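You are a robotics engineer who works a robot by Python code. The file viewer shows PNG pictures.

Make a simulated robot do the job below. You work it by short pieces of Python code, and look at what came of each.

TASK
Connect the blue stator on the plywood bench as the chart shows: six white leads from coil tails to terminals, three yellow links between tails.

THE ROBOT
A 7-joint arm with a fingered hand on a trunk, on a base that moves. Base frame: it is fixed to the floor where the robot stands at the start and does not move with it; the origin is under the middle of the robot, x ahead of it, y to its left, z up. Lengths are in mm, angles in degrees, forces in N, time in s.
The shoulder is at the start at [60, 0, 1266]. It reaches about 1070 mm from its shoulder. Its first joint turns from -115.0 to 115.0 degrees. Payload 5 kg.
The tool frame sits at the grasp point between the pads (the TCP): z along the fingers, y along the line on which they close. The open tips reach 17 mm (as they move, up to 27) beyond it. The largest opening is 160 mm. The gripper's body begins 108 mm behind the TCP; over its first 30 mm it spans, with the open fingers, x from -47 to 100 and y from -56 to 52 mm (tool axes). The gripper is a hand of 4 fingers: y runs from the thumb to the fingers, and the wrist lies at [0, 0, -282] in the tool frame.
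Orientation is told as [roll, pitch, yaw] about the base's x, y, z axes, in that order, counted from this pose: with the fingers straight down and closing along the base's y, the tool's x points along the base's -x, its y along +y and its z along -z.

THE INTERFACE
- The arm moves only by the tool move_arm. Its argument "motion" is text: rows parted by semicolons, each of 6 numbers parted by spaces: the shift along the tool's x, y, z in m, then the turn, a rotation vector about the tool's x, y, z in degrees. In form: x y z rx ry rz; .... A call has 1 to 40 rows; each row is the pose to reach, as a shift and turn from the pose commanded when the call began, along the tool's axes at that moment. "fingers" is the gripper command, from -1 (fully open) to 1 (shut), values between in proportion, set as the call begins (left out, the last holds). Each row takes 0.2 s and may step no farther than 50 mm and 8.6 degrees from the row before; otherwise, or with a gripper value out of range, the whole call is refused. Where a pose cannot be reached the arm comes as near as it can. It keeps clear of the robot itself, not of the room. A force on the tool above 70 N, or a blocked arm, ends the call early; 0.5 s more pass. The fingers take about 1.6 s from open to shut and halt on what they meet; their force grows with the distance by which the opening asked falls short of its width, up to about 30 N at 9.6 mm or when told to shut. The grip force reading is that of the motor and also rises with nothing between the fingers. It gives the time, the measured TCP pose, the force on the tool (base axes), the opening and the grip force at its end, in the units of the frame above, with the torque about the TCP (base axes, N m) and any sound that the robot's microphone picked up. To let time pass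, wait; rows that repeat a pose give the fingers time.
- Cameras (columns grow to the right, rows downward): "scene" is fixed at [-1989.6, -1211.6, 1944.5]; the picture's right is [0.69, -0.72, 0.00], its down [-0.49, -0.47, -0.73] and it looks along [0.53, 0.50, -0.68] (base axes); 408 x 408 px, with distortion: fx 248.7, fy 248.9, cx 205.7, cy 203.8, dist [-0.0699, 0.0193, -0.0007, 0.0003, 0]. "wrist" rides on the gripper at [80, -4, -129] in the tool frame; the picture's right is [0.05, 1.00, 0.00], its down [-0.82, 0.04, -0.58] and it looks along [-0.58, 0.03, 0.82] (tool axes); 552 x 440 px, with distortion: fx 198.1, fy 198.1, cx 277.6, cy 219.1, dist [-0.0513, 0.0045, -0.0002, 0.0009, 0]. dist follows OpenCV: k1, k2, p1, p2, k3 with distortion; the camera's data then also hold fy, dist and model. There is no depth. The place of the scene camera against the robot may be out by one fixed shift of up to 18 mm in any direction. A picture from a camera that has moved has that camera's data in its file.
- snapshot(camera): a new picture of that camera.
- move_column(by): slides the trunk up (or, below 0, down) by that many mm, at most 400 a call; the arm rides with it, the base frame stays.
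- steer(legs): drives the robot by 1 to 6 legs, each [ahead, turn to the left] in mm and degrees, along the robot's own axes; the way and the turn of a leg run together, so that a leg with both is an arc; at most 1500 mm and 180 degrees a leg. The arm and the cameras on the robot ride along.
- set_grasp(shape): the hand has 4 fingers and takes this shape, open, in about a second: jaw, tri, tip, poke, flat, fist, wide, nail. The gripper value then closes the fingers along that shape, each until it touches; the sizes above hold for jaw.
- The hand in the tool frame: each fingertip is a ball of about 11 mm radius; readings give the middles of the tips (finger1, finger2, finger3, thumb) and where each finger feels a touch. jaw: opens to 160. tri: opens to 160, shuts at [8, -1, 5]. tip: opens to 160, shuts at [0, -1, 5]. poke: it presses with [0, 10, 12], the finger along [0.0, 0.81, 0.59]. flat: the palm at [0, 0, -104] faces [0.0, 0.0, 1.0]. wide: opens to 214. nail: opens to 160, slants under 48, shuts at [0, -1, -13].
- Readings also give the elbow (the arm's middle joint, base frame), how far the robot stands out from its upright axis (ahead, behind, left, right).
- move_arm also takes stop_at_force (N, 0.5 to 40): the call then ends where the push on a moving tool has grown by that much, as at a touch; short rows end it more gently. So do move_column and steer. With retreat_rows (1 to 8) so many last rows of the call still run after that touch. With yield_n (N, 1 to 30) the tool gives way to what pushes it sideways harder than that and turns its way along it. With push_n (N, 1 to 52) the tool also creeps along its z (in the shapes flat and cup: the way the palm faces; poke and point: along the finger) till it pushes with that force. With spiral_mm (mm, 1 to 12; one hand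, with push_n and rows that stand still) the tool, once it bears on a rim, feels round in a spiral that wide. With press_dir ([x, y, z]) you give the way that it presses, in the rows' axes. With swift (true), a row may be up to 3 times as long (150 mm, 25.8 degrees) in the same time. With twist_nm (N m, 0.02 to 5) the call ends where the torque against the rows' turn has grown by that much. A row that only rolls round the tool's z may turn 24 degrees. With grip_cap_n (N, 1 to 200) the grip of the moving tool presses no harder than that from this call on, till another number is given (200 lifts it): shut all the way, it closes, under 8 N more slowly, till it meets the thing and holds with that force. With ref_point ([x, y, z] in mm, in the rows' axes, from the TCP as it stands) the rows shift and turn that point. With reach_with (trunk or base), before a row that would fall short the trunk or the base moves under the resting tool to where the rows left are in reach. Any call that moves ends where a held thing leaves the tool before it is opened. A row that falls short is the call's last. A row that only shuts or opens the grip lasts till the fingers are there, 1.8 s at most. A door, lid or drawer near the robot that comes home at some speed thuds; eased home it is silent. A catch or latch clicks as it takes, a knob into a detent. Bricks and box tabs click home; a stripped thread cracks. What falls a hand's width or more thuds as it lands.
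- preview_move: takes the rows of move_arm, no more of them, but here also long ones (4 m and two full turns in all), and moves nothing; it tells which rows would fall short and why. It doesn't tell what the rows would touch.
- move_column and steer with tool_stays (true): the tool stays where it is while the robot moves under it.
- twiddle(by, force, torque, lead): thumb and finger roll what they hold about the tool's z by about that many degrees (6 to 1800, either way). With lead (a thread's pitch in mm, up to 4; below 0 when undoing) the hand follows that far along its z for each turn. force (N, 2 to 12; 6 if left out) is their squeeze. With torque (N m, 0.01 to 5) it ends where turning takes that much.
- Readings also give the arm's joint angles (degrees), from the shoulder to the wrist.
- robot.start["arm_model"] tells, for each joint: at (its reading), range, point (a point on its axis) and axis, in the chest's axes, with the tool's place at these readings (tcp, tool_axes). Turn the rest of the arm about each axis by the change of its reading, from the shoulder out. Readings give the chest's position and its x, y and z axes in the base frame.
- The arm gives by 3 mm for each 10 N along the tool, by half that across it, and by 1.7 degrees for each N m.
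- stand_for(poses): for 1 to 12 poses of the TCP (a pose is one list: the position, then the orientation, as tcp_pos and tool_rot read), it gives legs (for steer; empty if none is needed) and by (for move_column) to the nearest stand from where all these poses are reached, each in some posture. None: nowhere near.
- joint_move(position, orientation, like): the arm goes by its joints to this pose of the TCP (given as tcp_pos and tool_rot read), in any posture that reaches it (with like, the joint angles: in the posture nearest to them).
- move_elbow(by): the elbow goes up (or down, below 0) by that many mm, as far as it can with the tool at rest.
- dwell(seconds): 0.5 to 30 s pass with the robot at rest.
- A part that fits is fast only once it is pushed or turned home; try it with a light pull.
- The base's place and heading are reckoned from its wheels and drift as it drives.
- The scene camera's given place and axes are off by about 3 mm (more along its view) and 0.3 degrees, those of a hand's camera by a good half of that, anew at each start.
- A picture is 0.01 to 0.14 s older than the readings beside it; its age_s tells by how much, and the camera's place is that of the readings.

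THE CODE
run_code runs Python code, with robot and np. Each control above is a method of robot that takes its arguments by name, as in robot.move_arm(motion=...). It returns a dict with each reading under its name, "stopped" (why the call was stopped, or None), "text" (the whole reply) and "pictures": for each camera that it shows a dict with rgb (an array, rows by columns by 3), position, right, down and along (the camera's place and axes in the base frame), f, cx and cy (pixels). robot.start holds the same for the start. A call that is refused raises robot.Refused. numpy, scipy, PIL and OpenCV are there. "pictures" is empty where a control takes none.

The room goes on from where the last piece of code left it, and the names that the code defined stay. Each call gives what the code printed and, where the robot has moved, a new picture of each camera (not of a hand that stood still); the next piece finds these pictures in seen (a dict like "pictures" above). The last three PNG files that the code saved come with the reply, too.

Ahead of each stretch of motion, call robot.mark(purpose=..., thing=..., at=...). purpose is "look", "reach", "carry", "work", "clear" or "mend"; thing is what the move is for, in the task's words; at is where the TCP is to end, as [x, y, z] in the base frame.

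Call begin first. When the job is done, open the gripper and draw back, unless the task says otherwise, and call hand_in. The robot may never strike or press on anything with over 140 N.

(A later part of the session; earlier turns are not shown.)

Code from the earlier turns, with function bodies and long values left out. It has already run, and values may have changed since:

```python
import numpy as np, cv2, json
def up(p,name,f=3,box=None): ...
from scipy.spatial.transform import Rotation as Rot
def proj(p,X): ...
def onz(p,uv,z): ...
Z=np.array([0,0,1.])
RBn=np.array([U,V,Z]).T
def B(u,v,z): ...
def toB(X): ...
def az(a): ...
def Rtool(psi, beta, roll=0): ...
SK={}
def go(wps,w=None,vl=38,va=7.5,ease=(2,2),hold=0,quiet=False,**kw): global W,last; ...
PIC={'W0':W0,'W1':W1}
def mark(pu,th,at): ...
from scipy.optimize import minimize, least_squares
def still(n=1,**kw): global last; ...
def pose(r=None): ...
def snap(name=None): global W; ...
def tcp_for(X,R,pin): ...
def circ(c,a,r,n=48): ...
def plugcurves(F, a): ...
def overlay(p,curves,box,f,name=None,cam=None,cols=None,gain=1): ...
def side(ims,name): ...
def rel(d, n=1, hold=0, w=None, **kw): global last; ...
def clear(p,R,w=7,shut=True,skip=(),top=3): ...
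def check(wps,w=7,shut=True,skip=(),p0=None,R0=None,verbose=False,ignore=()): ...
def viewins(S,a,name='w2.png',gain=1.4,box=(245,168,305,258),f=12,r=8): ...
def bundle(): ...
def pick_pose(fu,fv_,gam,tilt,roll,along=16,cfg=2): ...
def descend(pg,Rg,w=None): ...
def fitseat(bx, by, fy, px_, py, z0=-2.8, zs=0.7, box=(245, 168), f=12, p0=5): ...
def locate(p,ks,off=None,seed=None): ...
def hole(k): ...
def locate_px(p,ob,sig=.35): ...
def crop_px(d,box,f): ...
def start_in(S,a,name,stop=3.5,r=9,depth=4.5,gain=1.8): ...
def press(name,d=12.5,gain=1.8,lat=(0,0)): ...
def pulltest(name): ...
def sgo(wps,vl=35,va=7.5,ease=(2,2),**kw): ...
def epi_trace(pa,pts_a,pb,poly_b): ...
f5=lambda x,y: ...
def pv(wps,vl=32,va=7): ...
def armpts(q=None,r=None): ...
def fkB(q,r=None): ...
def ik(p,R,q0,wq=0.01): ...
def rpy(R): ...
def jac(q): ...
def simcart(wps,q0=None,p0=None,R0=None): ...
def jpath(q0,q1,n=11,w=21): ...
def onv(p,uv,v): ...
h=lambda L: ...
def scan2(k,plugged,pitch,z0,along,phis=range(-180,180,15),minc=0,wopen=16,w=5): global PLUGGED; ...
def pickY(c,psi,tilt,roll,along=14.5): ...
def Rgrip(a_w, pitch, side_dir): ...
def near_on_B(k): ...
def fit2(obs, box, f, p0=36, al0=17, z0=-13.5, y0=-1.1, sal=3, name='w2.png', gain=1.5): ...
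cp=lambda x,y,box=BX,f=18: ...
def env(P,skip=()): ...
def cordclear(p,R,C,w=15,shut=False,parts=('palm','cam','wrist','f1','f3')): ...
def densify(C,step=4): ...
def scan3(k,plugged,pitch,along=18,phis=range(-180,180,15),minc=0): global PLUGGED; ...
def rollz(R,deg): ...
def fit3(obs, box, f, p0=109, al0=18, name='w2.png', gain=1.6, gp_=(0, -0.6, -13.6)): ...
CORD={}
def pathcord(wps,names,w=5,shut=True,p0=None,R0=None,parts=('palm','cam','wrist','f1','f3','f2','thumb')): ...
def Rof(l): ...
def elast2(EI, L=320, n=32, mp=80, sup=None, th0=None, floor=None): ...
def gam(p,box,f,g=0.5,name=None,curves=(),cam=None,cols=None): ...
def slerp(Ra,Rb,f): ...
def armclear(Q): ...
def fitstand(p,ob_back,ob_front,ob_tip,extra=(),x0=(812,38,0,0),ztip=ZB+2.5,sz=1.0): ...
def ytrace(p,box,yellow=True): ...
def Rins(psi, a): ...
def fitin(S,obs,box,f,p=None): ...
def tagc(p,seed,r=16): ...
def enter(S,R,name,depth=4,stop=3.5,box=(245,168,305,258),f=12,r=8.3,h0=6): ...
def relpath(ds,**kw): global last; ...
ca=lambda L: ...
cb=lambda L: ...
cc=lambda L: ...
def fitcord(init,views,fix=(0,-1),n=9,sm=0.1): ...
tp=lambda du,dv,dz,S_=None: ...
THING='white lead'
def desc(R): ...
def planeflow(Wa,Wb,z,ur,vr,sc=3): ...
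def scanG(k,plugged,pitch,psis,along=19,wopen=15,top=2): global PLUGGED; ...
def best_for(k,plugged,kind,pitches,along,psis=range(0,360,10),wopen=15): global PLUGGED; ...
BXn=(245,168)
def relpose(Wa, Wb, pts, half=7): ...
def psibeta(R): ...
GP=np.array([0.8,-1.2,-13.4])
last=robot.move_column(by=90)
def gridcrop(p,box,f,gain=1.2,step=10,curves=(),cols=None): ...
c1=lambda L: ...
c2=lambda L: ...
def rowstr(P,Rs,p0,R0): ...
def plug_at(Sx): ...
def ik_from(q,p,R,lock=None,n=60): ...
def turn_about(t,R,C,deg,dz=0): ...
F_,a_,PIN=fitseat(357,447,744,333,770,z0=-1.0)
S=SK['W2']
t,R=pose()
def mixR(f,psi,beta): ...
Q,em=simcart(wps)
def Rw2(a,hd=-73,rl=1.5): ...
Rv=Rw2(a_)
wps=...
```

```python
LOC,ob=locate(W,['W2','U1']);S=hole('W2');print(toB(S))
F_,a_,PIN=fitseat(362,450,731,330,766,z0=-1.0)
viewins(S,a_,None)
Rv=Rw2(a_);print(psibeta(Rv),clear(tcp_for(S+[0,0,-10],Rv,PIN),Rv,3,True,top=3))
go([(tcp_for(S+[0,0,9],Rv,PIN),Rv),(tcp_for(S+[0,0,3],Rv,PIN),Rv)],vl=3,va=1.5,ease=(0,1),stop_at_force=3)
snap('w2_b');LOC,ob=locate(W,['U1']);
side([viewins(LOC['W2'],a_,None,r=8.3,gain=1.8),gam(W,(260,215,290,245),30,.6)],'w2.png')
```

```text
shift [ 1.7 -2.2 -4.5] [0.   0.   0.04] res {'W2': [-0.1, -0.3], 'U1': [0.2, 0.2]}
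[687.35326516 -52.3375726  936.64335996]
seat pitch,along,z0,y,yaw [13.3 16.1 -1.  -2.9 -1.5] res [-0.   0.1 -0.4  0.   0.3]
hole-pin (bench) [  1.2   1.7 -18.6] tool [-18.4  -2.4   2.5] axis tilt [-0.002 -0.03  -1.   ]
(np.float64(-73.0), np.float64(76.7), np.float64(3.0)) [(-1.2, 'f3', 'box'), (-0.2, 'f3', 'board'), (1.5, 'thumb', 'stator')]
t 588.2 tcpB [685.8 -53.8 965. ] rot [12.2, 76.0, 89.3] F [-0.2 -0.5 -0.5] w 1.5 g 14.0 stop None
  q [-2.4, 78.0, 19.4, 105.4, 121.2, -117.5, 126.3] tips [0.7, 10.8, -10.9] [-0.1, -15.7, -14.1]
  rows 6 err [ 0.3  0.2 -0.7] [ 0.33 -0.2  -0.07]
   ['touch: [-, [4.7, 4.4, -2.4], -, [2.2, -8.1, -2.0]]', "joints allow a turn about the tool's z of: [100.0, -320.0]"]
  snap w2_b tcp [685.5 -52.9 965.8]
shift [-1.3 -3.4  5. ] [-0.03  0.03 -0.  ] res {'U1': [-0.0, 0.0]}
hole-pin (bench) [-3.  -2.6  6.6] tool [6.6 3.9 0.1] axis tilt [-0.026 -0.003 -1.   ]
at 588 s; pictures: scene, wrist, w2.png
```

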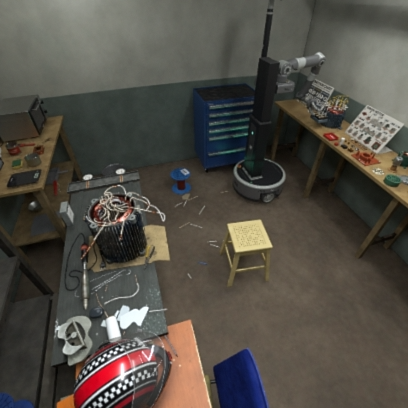

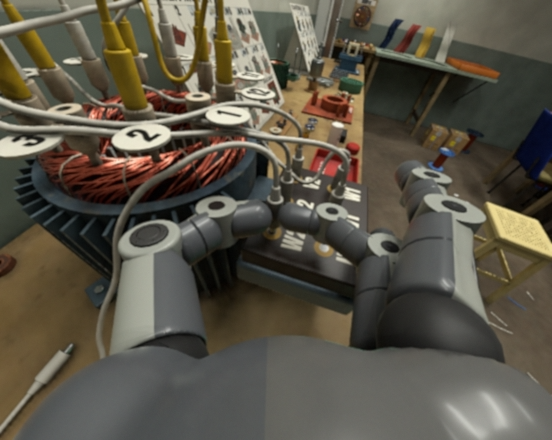

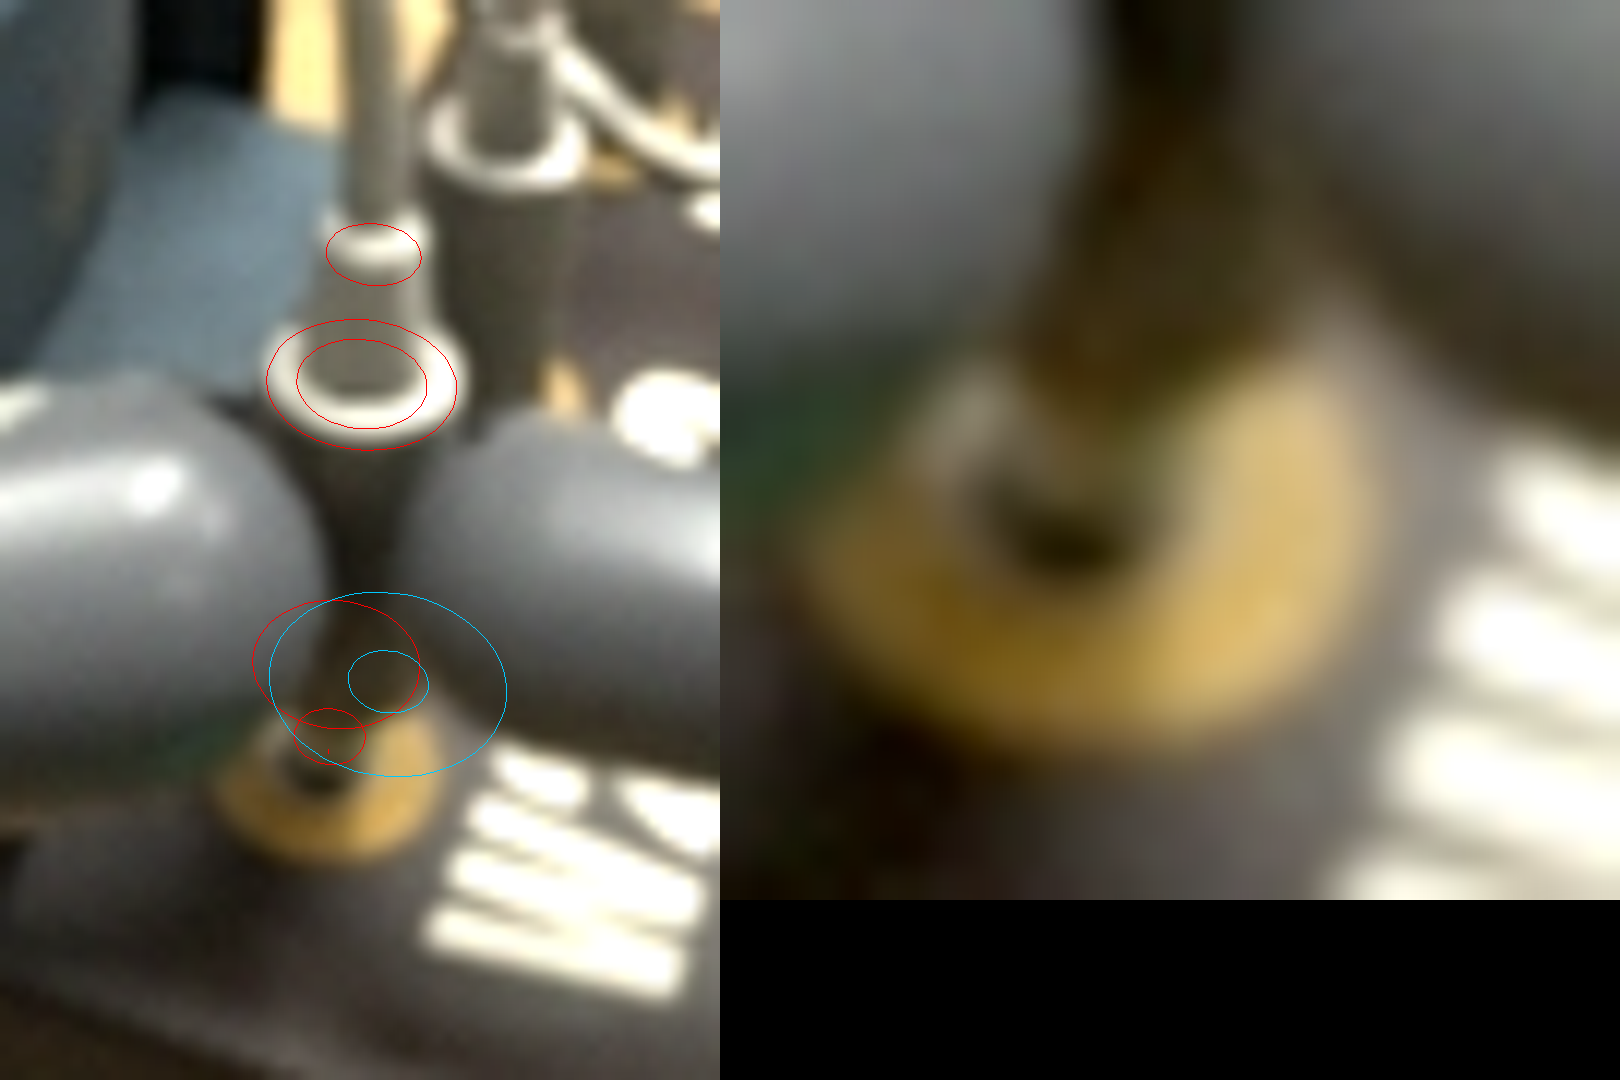

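```python
t,R=pose();S=onz(W,cp(325,767,BXn,12),938.4);print('hole-pin',toB(S-(t+R@PIN)).round(1))
mark('work',THING,tcp_for(S+[0,0,-10],R,PIN))
d=-R[:,1]*0.2
relpath([d+[0,0,-1.5],d+[0,0,-3],d+[0,0,-4.5],d+[0,0,-6]],stop_at_force=3.5)
snap('w2_c');side([gam(PIC[k],(262,183,288,243),17,.55) for k in ('w2_b','w2_c','v1_b')],'w2.png');print(last['torque'])
```

```text
hole-pin [ 0.1  0.2 -1.4]
t 589.3 tcpB [685.8 -53.9 963.8] rot [12.2, 76.0, 89.3] F [ 0.6 -0.1  0. ] w 0.3 g 13.7 stop stopped in row 3: the held thing left the tool; the commanded pose is now the measured one
  q [-2.5, 78.2, 19.3, 105.2, 121.1, -117.3, 126.2] tips [0.3, 5.9, -13.2] [0.1, -11.9, -16.5]
   ['stopped in row 3: the held thing left the tool; the commanded pose is now the measured one']
  snap w2_c tcp [685.1 -53.4 962.8]
[-0.03, -0.02, 0.01]
at 589 s; pictures: scene, wrist, w2.png
```

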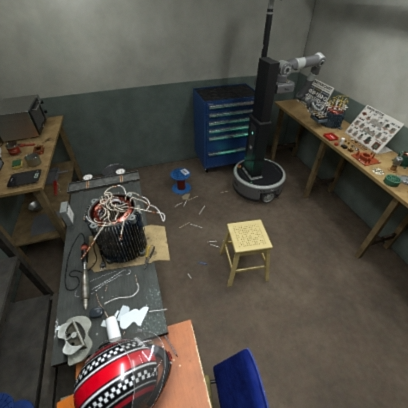

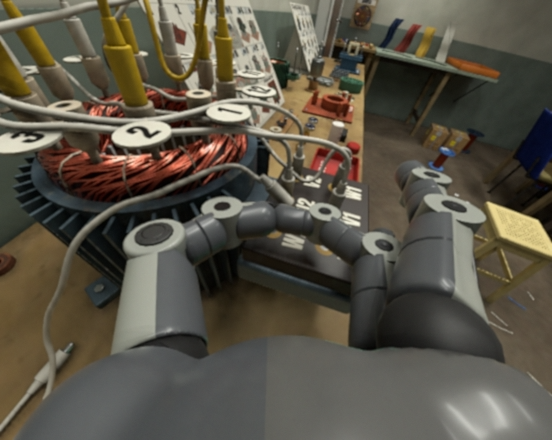

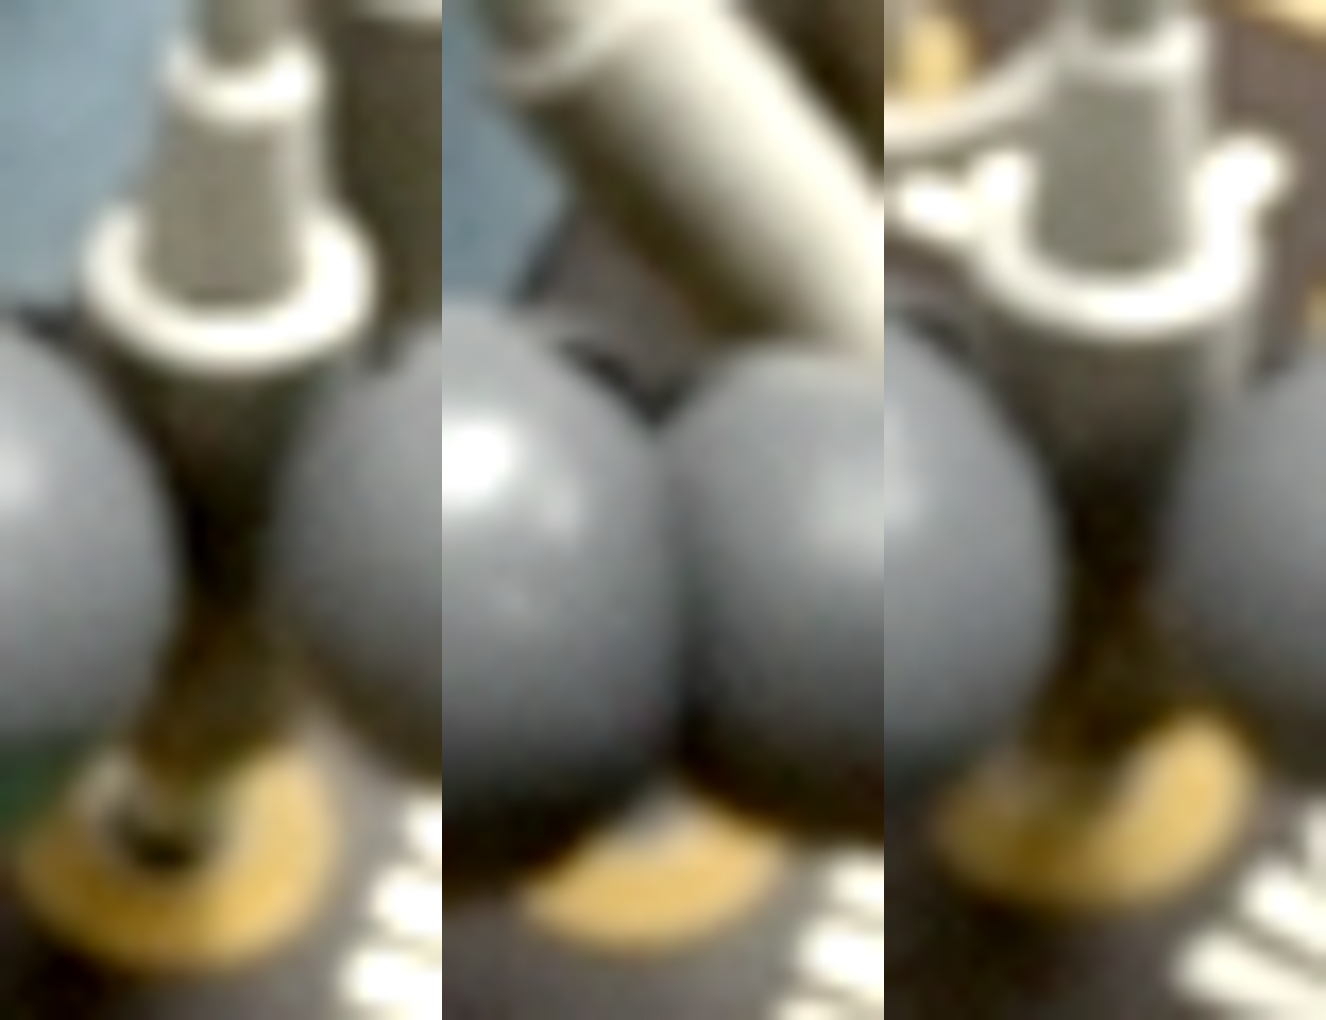

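```python
gridcrop(W,(200,130,370,280),6,gain=1.4).save('w1.png')
gridcrop(W,(20,130,290,410),3.5.__int__(),gain=1.4,step=20).save('w2.png')
print(toB(W['position']))
```

```text
[ 664.22614873   49.72749081 1070.6       ]
at 589 s; pictures: w1.png, w2.png
```

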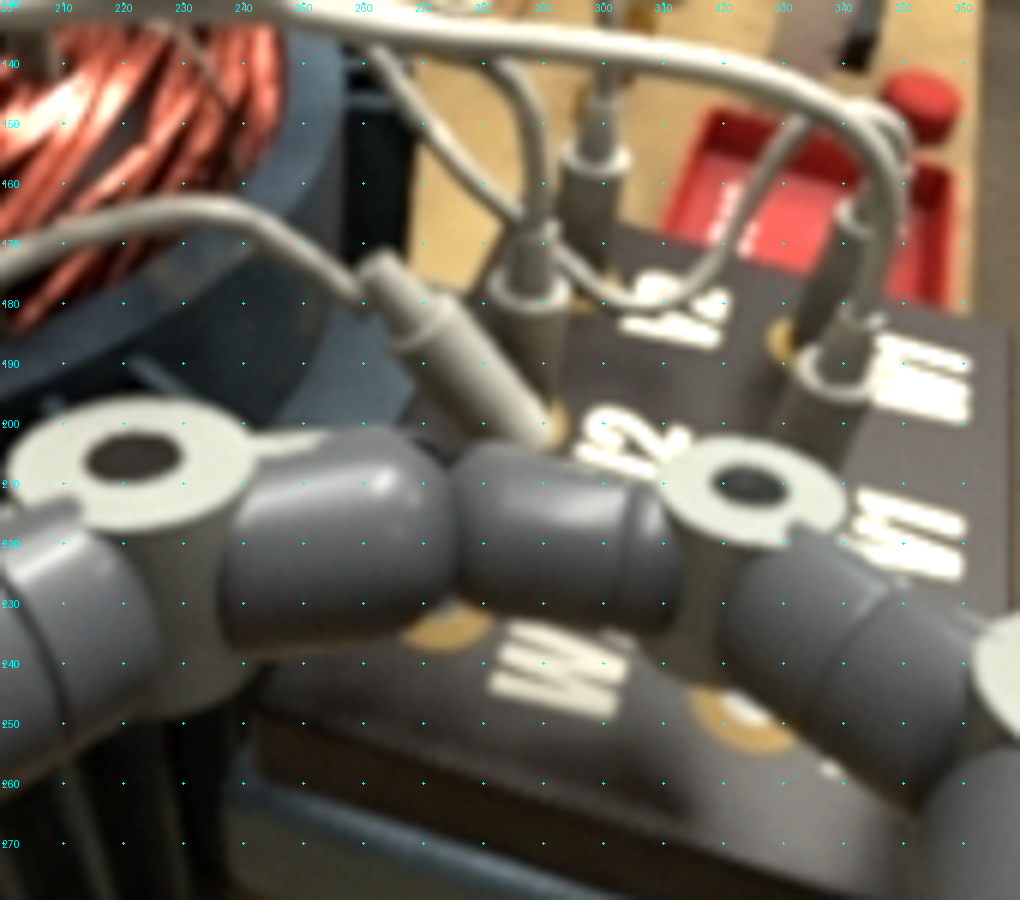

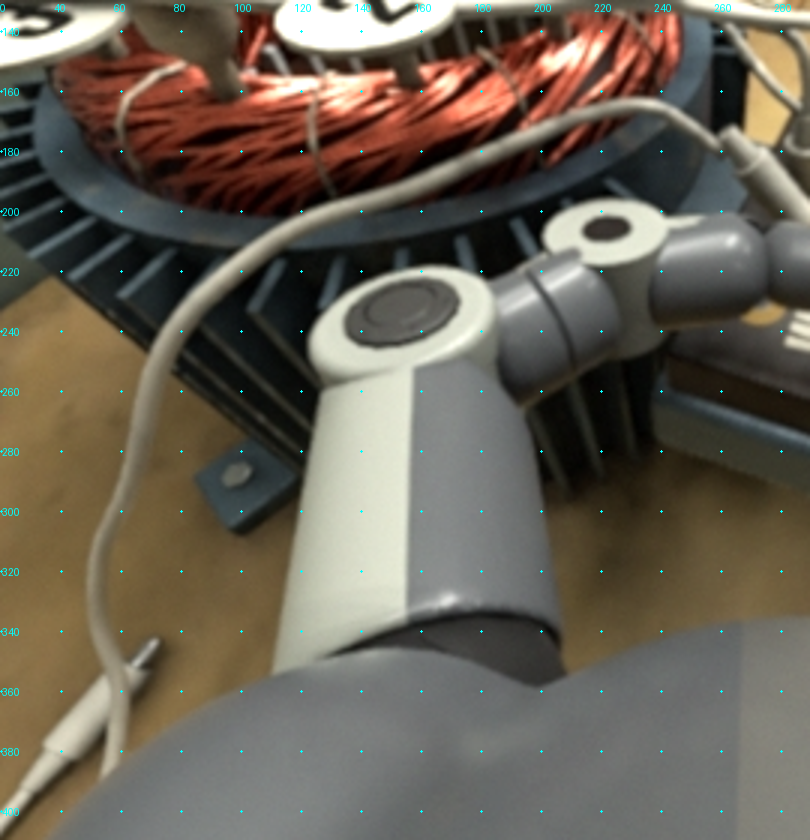

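```python
snap('w2_d2')
bx=(250,160,310,220)
def fitlean(p,ob,bx,f,x0,ztip=941.0,sz=1.0,extra=()):
    g=lambda q,X:(proj(q,X)-np.array(bx[:2])+.5)*f
    def mk(x):
        el,azm=np.radians(x[3]),x[4];a=az(azm)*np.cos(el)-Z*np.sin(el);T=B(*x[:3]);return T,a
    def res(x):
        T,a=mk(x);r=[(g(p,T-s*a)-uv)/(.4*f) for s,uv in ob]
        return np.r_[np.concatenate(r),(x[2]-ztip)/sz,[(q) for q in ()]]
    o=least_squares(res,x0);T,a=mk(o.x);print(o.x.round(1),'back',toB(T-33.5*a).round(1),'boot',toB(T-43.5*a).round(1),'res',o.fun.round(1));return T,a
gam(W,bx,16,.7,'w2.png')
```

```text
snap w2_d2 tcp [685.  -53.5 962.8]
at 590 s; pictures: w2.png
```

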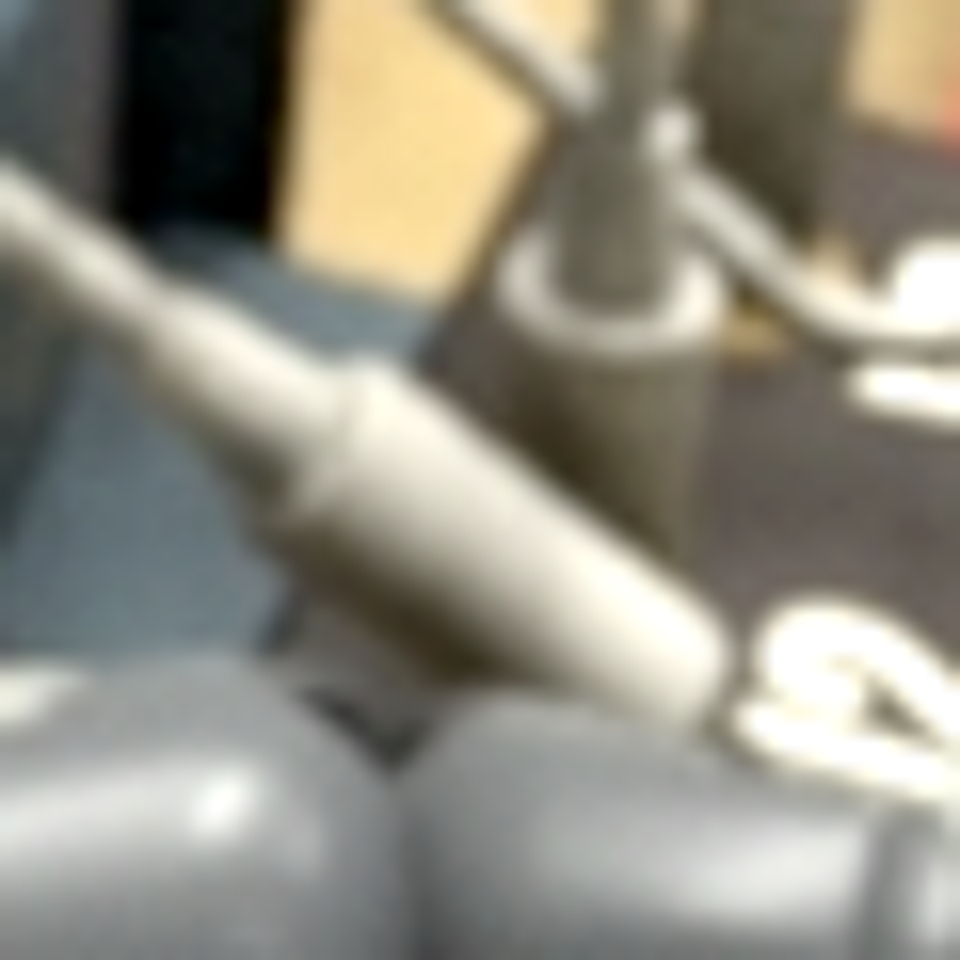

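```python
snap('w2_d3')
T,a=fitlean(W,[(33.5,np.array([318,455])),(43.5,np.array([170,340])),(7.5,np.array([650,690]))],bx,16,[675,-78,941,25,180])
side([gam(W,bx,14,.7,curves=plugcurves(T-7.5*a,a)),gam(PIC['w2_d2'],bx,14,.7)],'w2.png')
gridcrop(W,(20,130,380,410),3,gain=1.4,step=20).save('w1.png')
```

```text
snap w2_d3 tcp [685.  -53.5 962.8]
[674.4 -83.1 941.1  38.9 198.9] back [699.1 -74.6 962.1] boot [706.4 -72.1 968.4] res [-0.3 -1.   0.3  0.7  0.   0.3  0.1]
at 590 s; pictures: w2.png, w1.png
```

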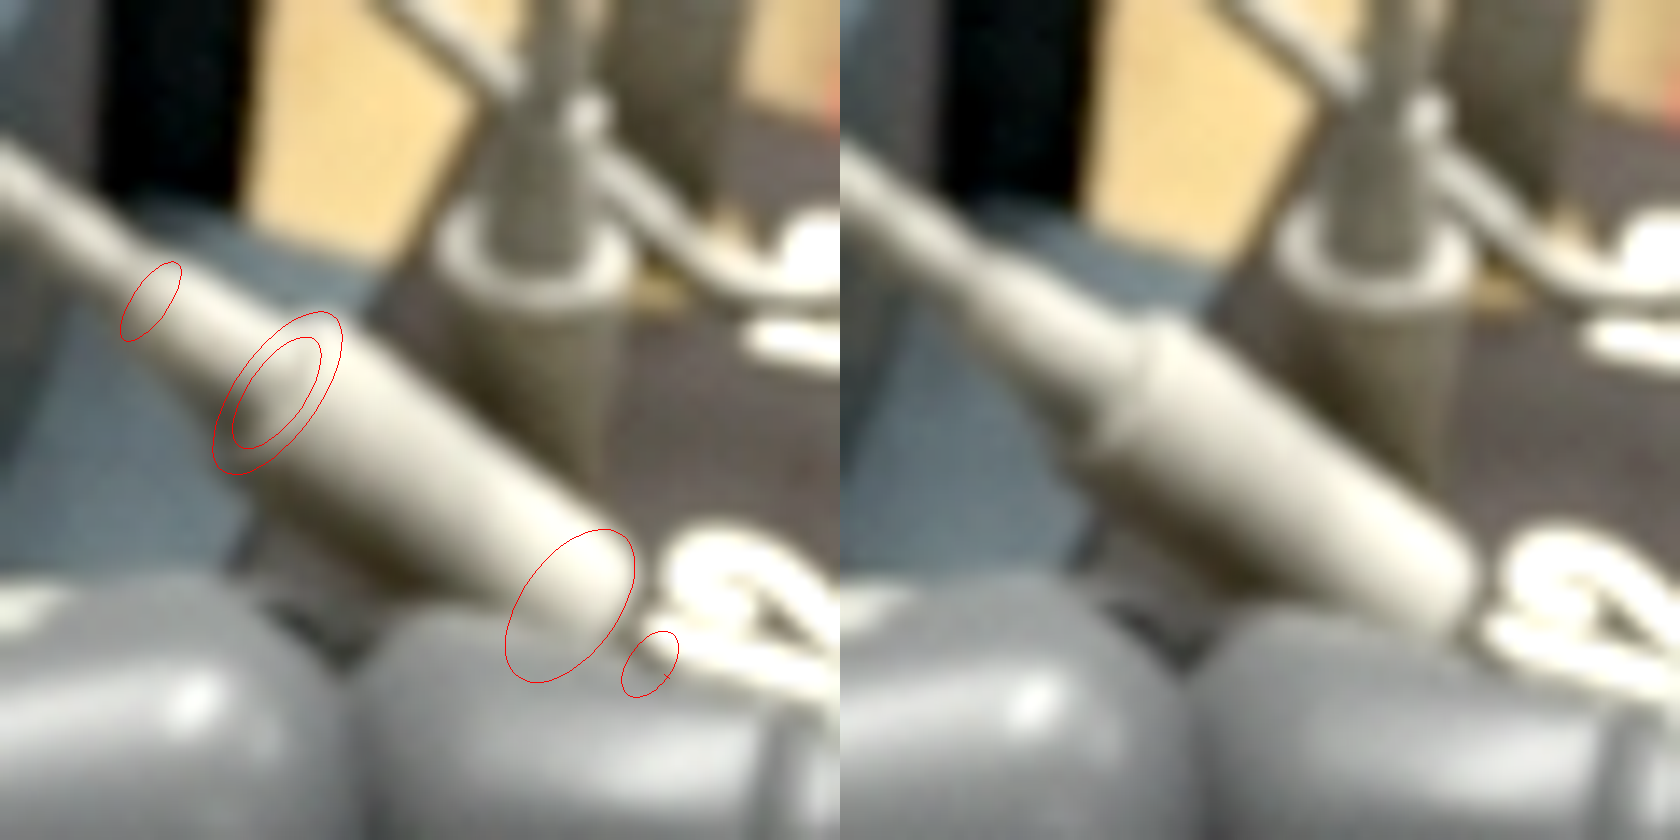

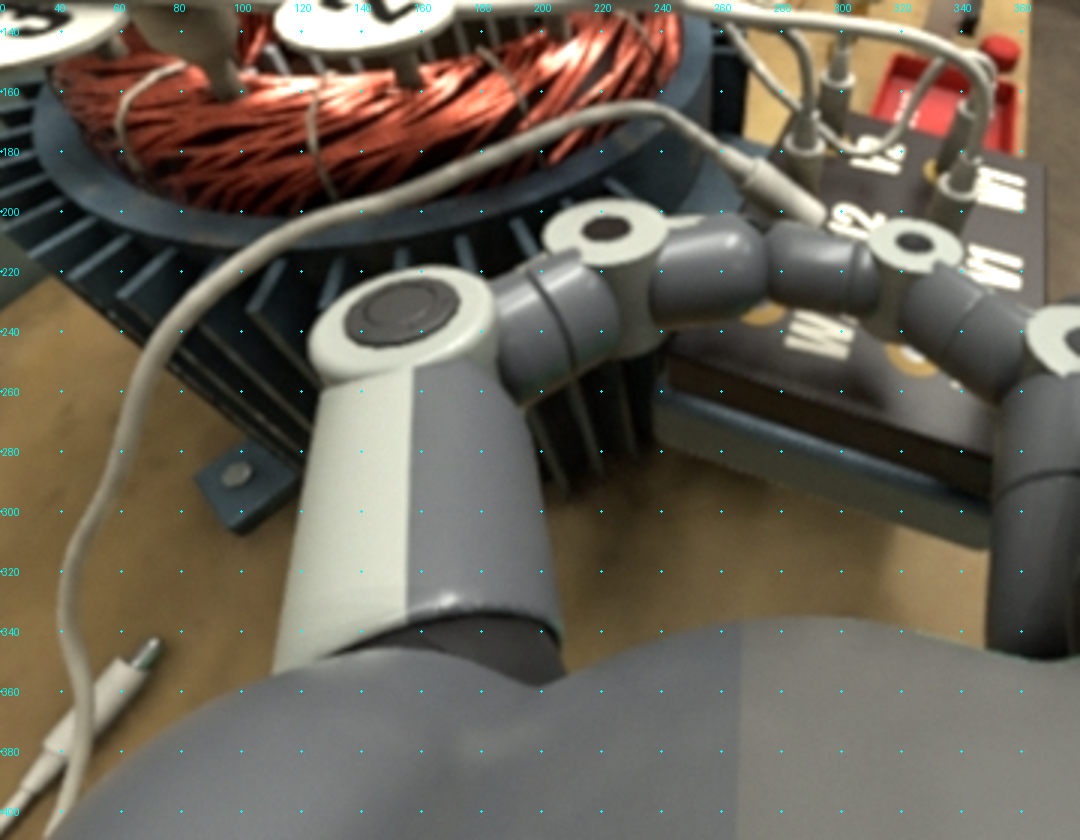

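```python
t,R=pose();mark('mend',THING,B(735,75,955))
Rb=Rtool(-78,72)
wps=[(t-az(-73)*30+[0,0,6],R),(B(672,40,975),slerp(R,Rb,.7)),(B(690,85,968),Rb)]
check(wps,22,False)
sgo(wps,vl=22,w=22)
snap('w2_e');gridcrop(W,(60,60,380,340),3,gain=1.3,step=20).save('w1.png')
```

```text
n 10 wrist dist 534 595 min at 0 [(8.4, 'thumb', 'stator', 0), (9.9, 'f3', 'board', 0), (19.4, 'f3', 'box', 0), (31.2, 'thumb', 'coil', 0), (38.8, 'f2', 'plugV1', 0)]
t 591.9 tcpB [692.   86.3 968.3] rot [0.9, 72.2, 73.3] F [-0.   0.2 -0.2] w 22.1 g 0.1 stop None
  q [-14.5, 79.0, 25.1, 91.9, 138.4, -121.1, 124.6] tips [-0.3, 20.8, -12.3] [-1.1, -24.5, -14.4]
  rows 9 err [2.  1.3 0.3] [-0.11  0.32 -0.06]
   ["joints allow a turn about the tool's z of: [90.0, -320.0]"]
  snap w2_e tcp [691.4  88.  968.1]
at 592 s; pictures: scene, wrist, w1.png
```

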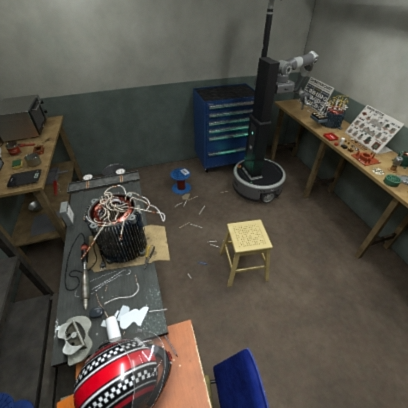

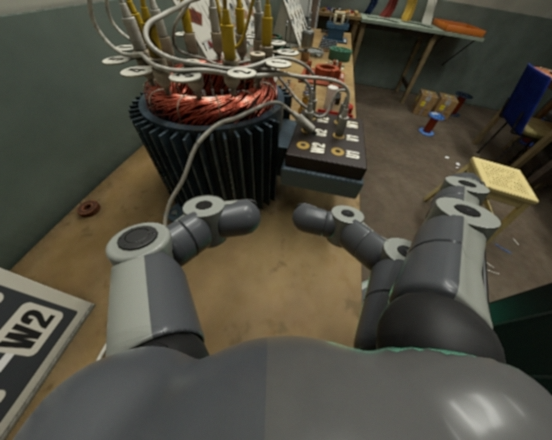

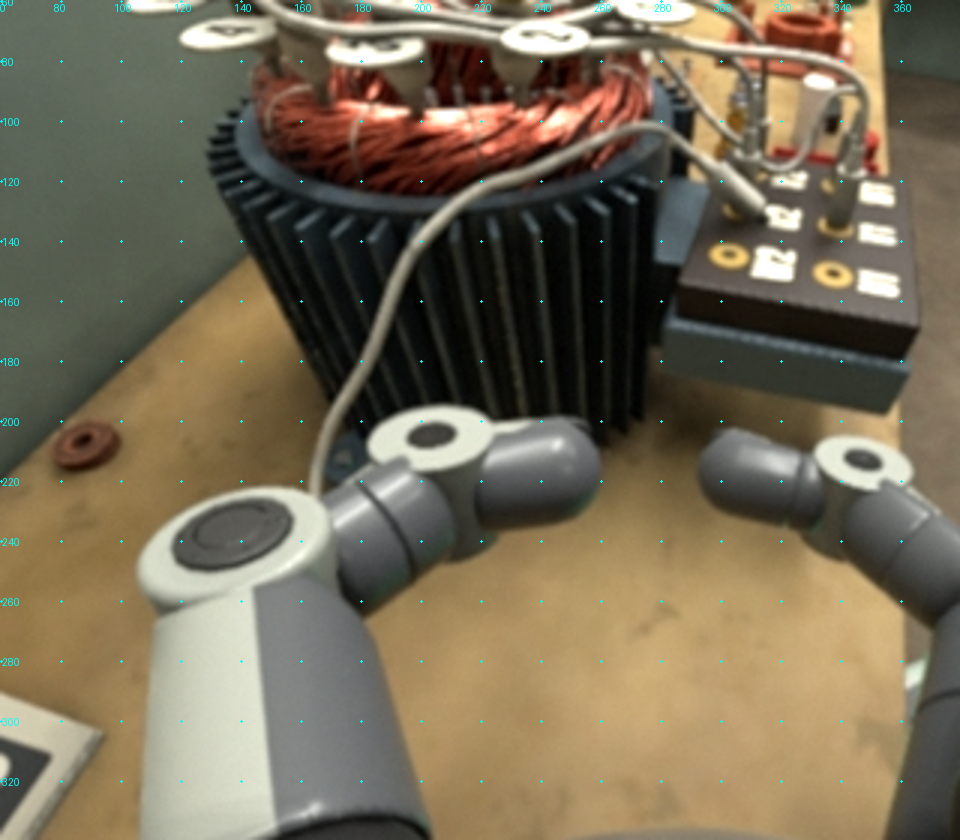

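```python
E_=PIC['w2_e'];D_=PIC['w2_d3']
e1=lambda L:np.array([cp(x,y,(60,60),3) for x,y in L]);d1=lambda L:np.array([cp(x,y,(20,130),3) for x,y in L])
CW=fitcord([(706,-72,968),(725,-62,982),(745,-30,978),(765,0,968),(780,35,935),(790,70,890),(800,110,845)],
 [(E_,e1([(712,168),(675,138),(640,127),(590,142),(530,172),(470,197),(425,238),(392,290),(372,350),(340,405),(322,450),(315,490)])),
  (D_,d1([(715,150),(680,120),(640,108),(580,118),(500,152),(420,188),(330,215),(250,255),(185,315),(140,395),(118,470),(85,540),(68,610),(78,680),(82,740),(65,810)]))],fix=(0,),n=12,sm=.06)
L=np.r_[0,np.cumsum(np.linalg.norm(np.diff(CW,axis=0),axis=1))]
for i in range(0,120,8): print(int(L[i]),CW[i].round(),int(np.hypot(*(CW[i,:2]-[820,-91]))))
side([gridcrop(E_,(130,80,330,260),4,curves=[CW@RBn.T],step=20),gridcrop(D_,(20,130,290,410),3,curves=[CW@RBn.T],step=20)],'w1.png')
```

```text
len 291.0 rms 0.49 [[705, -72, 967], [728, -69, 979], [742, -46, 983], [756, -24, 979], [775, -6, 976], [790, 12, 966], [801, 29, 950], [808, 45, 931], [821, 57, 912], [828, 75, 892], [822, 91, 874], [810, 112, 865]]
0 [705. -72. 967.] 116
21 [723. -72. 976.] 98
40 [735. -59. 982.] 90
61 [745. -40. 982.] 90
80 [756. -25. 979.] 92
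99 [769. -11. 978.] 94
118 [782.   2. 973.] 100
138 [793.  15. 964.] 109
157 [800.  28. 952.] 120
176 [805.  40. 938.] 131
195 [813.  50. 923.] 140
215 [823.  59. 909.] 150
235 [828.  72. 894.] 163
254 [825.  85. 880.] 175
273 [818.  98. 869.] 188
at 592 s; pictures: w1.png
```

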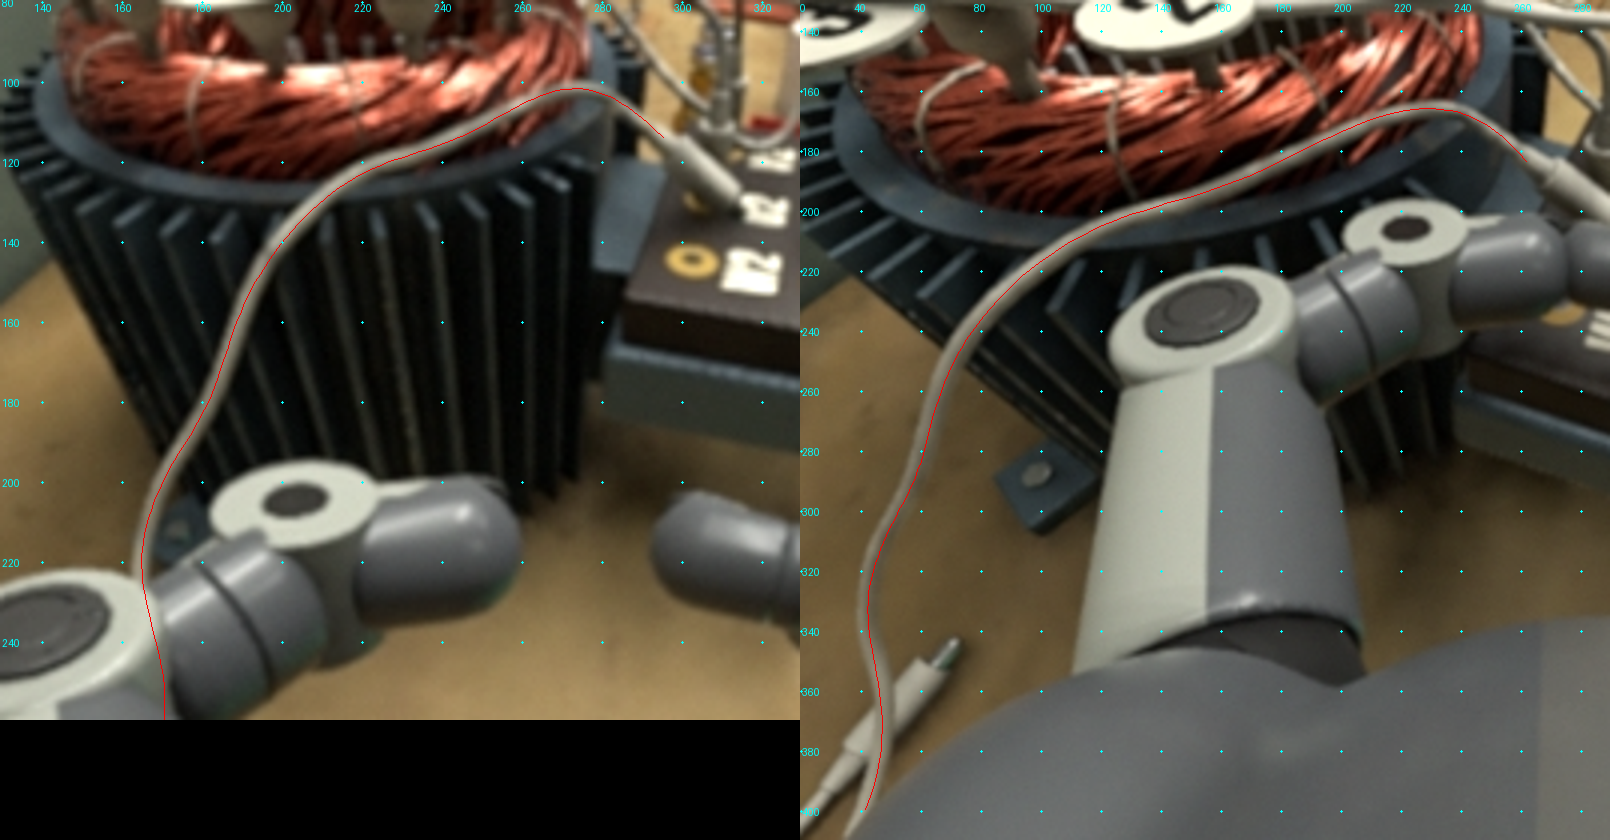

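```python
CORD['CW']=CW
Pc=B(805,40,938);Rc_=Rtool(-97,46);pc=Pc-Rc_@GP
pre=pc-Rc_[:,2]*34
t,R=pose()
wps=[(B(750,85,972),slerp(R,Rc_,.6)),(pre,Rc_)]
check(wps+[(pc,Rc_)],20,False);print(pathcord(wps,['CW'],20,False),pv(wps+[(pc,Rc_)]))
mark('mend',THING,pc)
sgo(wps,vl=28,va=6,w=20)
snap('w2_f');gridcrop(W,(200,120,350,280),6,gain=1.5,curves=[CW@RBn.T,circ(Pc,Z,2)]).save('w1.png')
```

```text
n 14 wrist dist 603 678 min at 0 [(9.0, 'thumb', 'stator', 13), (32.0, 'thumb', 'coil', 13), (53.3, 'cam', 'tags', 13), (54.3, 'f1', 'board', 13), (58.0, 'f1', 'box', 13)]
{'CW': (25.0, 'f2', 11)} (9, 'every row is in reach')
t 593.9 tcpB [805.4  51.4 952.8] rot [-0.3, 45.6, 53.2] F [-0.1 -0.3 -0.2] w 19.7 g 0.1 stop None
  q [6.2, 80.8, 40.8, 72.2, 132.8, -108.6, 101.5] tips [0.6, 19.5, -12.0] [-0.3, -22.7, -13.4]
  rows 8 err [-0.3 -4.   1.1] [ 0.2  -0.41 -0.08]
   ["joints allow a turn about the tool's z of: [90.0, -300.0]"]
  snap w2_f tcp [805.2  52.3 951.3]
at 594 s; pictures: scene, wrist, w1.png
```

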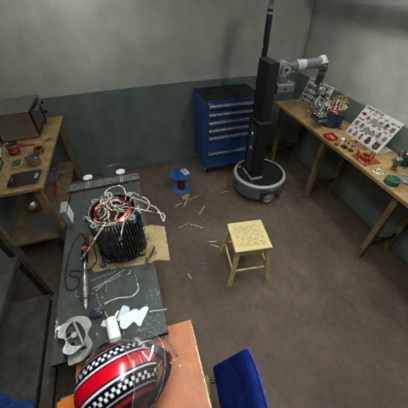

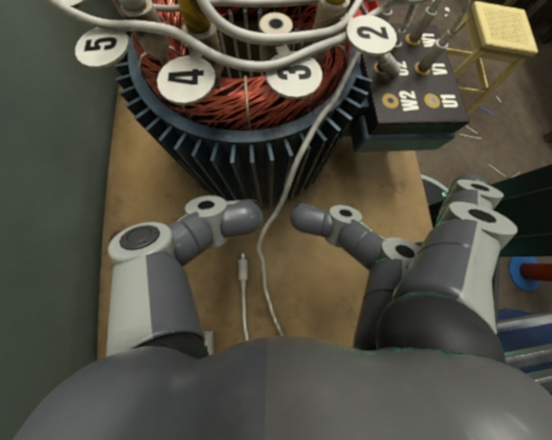

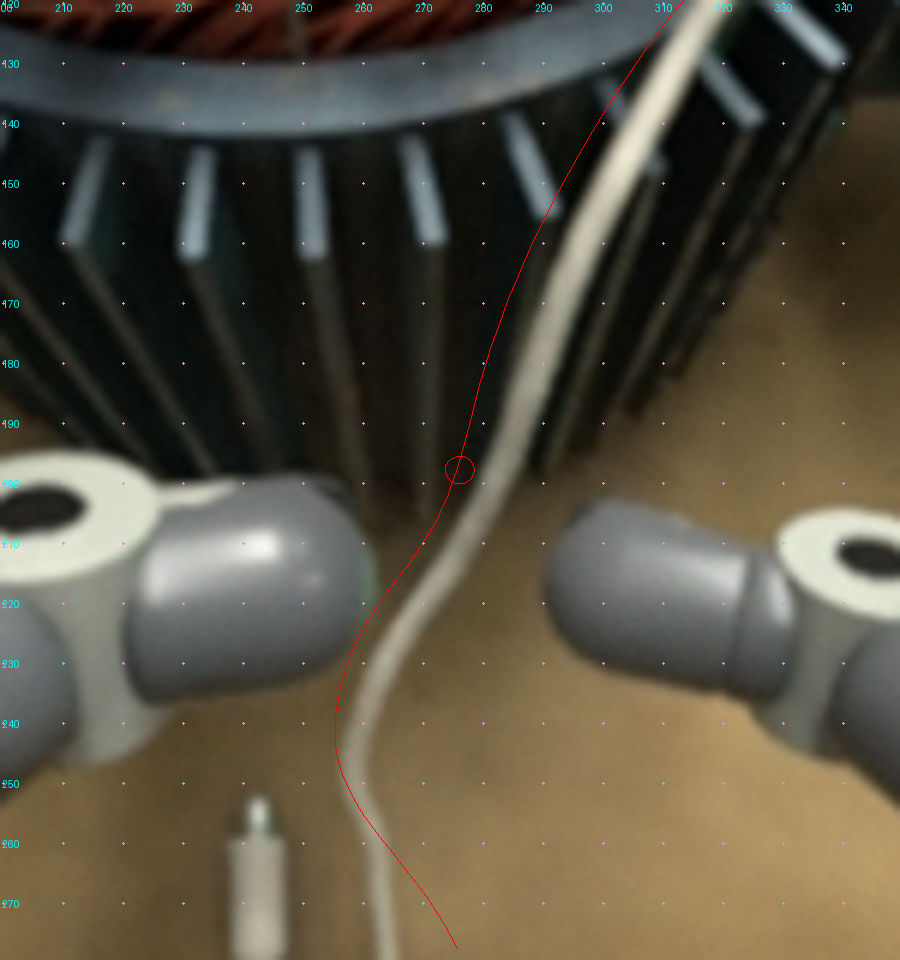

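```python
f1=lambda L:np.array([cp(x,y,(200,120),6) for x,y in L])
V3=[(E_,e1([(712,168),(675,138),(640,127),(590,142),(530,172),(470,197),(425,238),(392,290),(372,350),(340,405),(322,450),(315,490)])),
  (D_,d1([(715,150),(680,120),(640,108),(580,118),(500,152),(420,188),(330,215),(250,255),(185,315),(140,395),(118,470),(85,540),(68,610),(78,680),(82,740),(65,810)])),
  (W,f1([(715,10),(655,110),(590,230),(545,340),(510,440),(465,540),(410,615),(368,690),(355,755),(372,830),(385,940)]))]
CW=fitcord(CW[::12].tolist()+[CW[-1].tolist()],V3,fix=(0,),n=13,sm=.05);CORD['CW']=CW
L=np.r_[0,np.cumsum(np.linalg.norm(np.diff(CW,axis=0),axis=1))]
for i in range(48,96,4): print(int(L[i]),CW[i].round(),int(np.hypot(*(CW[i,:2]-[820,-91]))))
gridcrop(W,(200,120,350,280),4,gain=1.5,curves=[CW@RBn.T]).save('w1.png')
```

```text
len 306.0 rms 0.7 [[704, -71, 966], [726, -72, 977], [738, -51, 983], [749, -29, 982], [764, -12, 980], [778, 6, 976], [792, 25, 962], [799, 40, 945], [809, 53, 926], [822, 66, 907], [825, 81, 886], [824, 97, 865], [824, 118, 846]]
117 [776.   3. 978.] 103
128 [782.  11. 974.] 108
139 [788.  19. 968.] 114
150 [792.  26. 961.] 119
160 [795.  32. 954.] 125
169 [798.  38. 947.] 130
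179 [801.  43. 940.] 135
189 [805.  48. 932.] 140
200 [810.  54. 924.] 144
210 [816.  59. 917.] 149
221 [821.  65. 909.] 155
231 [824.  70. 901.] 161
at 594 s; pictures: w1.png
```

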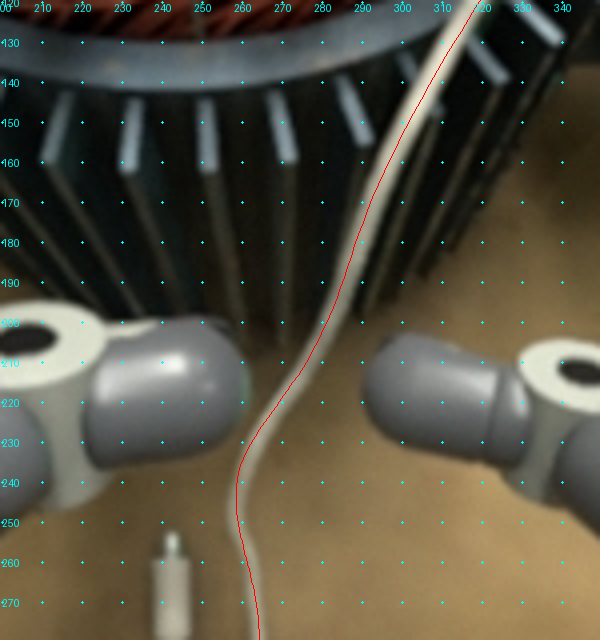

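```python
t,R=pose();Pc=B(798,38.5,946);pc=Pc-R@np.array([0.5,-1.2,-13.0])
print(clear(pc,R,20,False,top=2))
go([(pc-R[:,2]*14,R),(pc,R)],vl=6,ease=(1,1),stop_at_force=3)
snap('w2_f2');t,R=pose()
i=np.argmin(np.abs(((CW@RBn.T-t)@R)[:,0]));print('cord in tool',((CW[i]@RBn.T-t)@R).round(1))
gridcrop(W,(230,160,320,270),8,gain=1.5,curves=[CW@RBn.T]).save('w1.png')
```

```text
[(7.4, 'thumb', 'stator'), (30.4, 'thumb', 'coil')]
t 595.8 tcpB [795.3  28.5 938.6] rot [-0.3, 45.6, 53.2] F [ 0.8 -0.  -0.7] w 19.7 g 0.1 stop None
  q [8.4, 80.7, 39.7, 75.3, 130.2, -105.6, 101.4] tips [0.6, 19.5, -12.0] [-0.3, -22.7, -13.4]
  rows 7 err [-0.5 -1.3  2. ] [ 0.1  -0.04 -0.05]
   ["joints allow a turn about the tool's z of: [100.0, -300.0]"]
  snap w2_f2 tcp [795.9  29.7 938.8]
cord in tool [  0.1  -1.3 -12. ]
at 596 s; pictures: scene, wrist, w1.png
```

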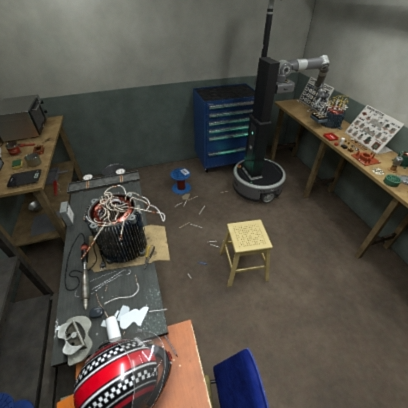

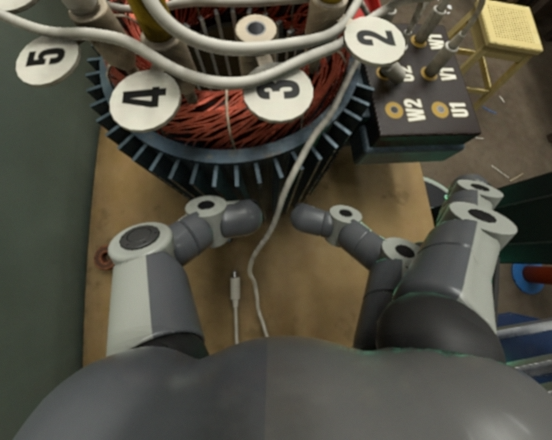

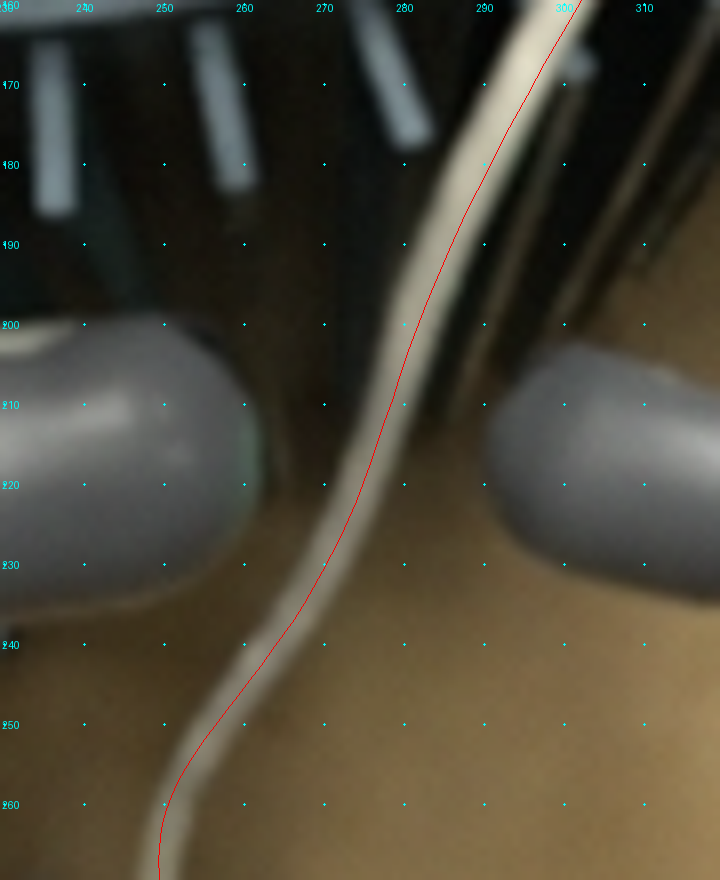

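```python
still(3,fingers=1,grip_cap_n=10)
tc=last.get('touch')
if tc and tc[1] and tc[3]:
    t,R=pose()
    wps=[(B(772,72,962),R),(B(735,92,1025),R),(B(705,72,1090),R),(B(698,75,1122),R),(B(700,105,1125),R)]
    check(wps,2,True)
    mark('mend',THING,wps[-1][0])
    sgo(wps,vl=13,fingers=1,grip_cap_n=10)
snap('w2_up');up(W,'w1.png',2)
```

```text
t 597.5 tcpB [795.3  28.5 938.7] rot [-0.3, 45.6, 53.2] F [ 0.1 -0.  -0.2] w 0.0 g 10.2 stop None
  q [8.4, 80.7, 39.7, 75.4, 130.2, -105.6, 101.4] tips [0.8, 6.2, -12.8] [0.2, -11.3, -13.9]
   []
  snap w2_up tcp [796.   29.7 938.9]
at 597 s; pictures: scene, wrist, w1.png
```

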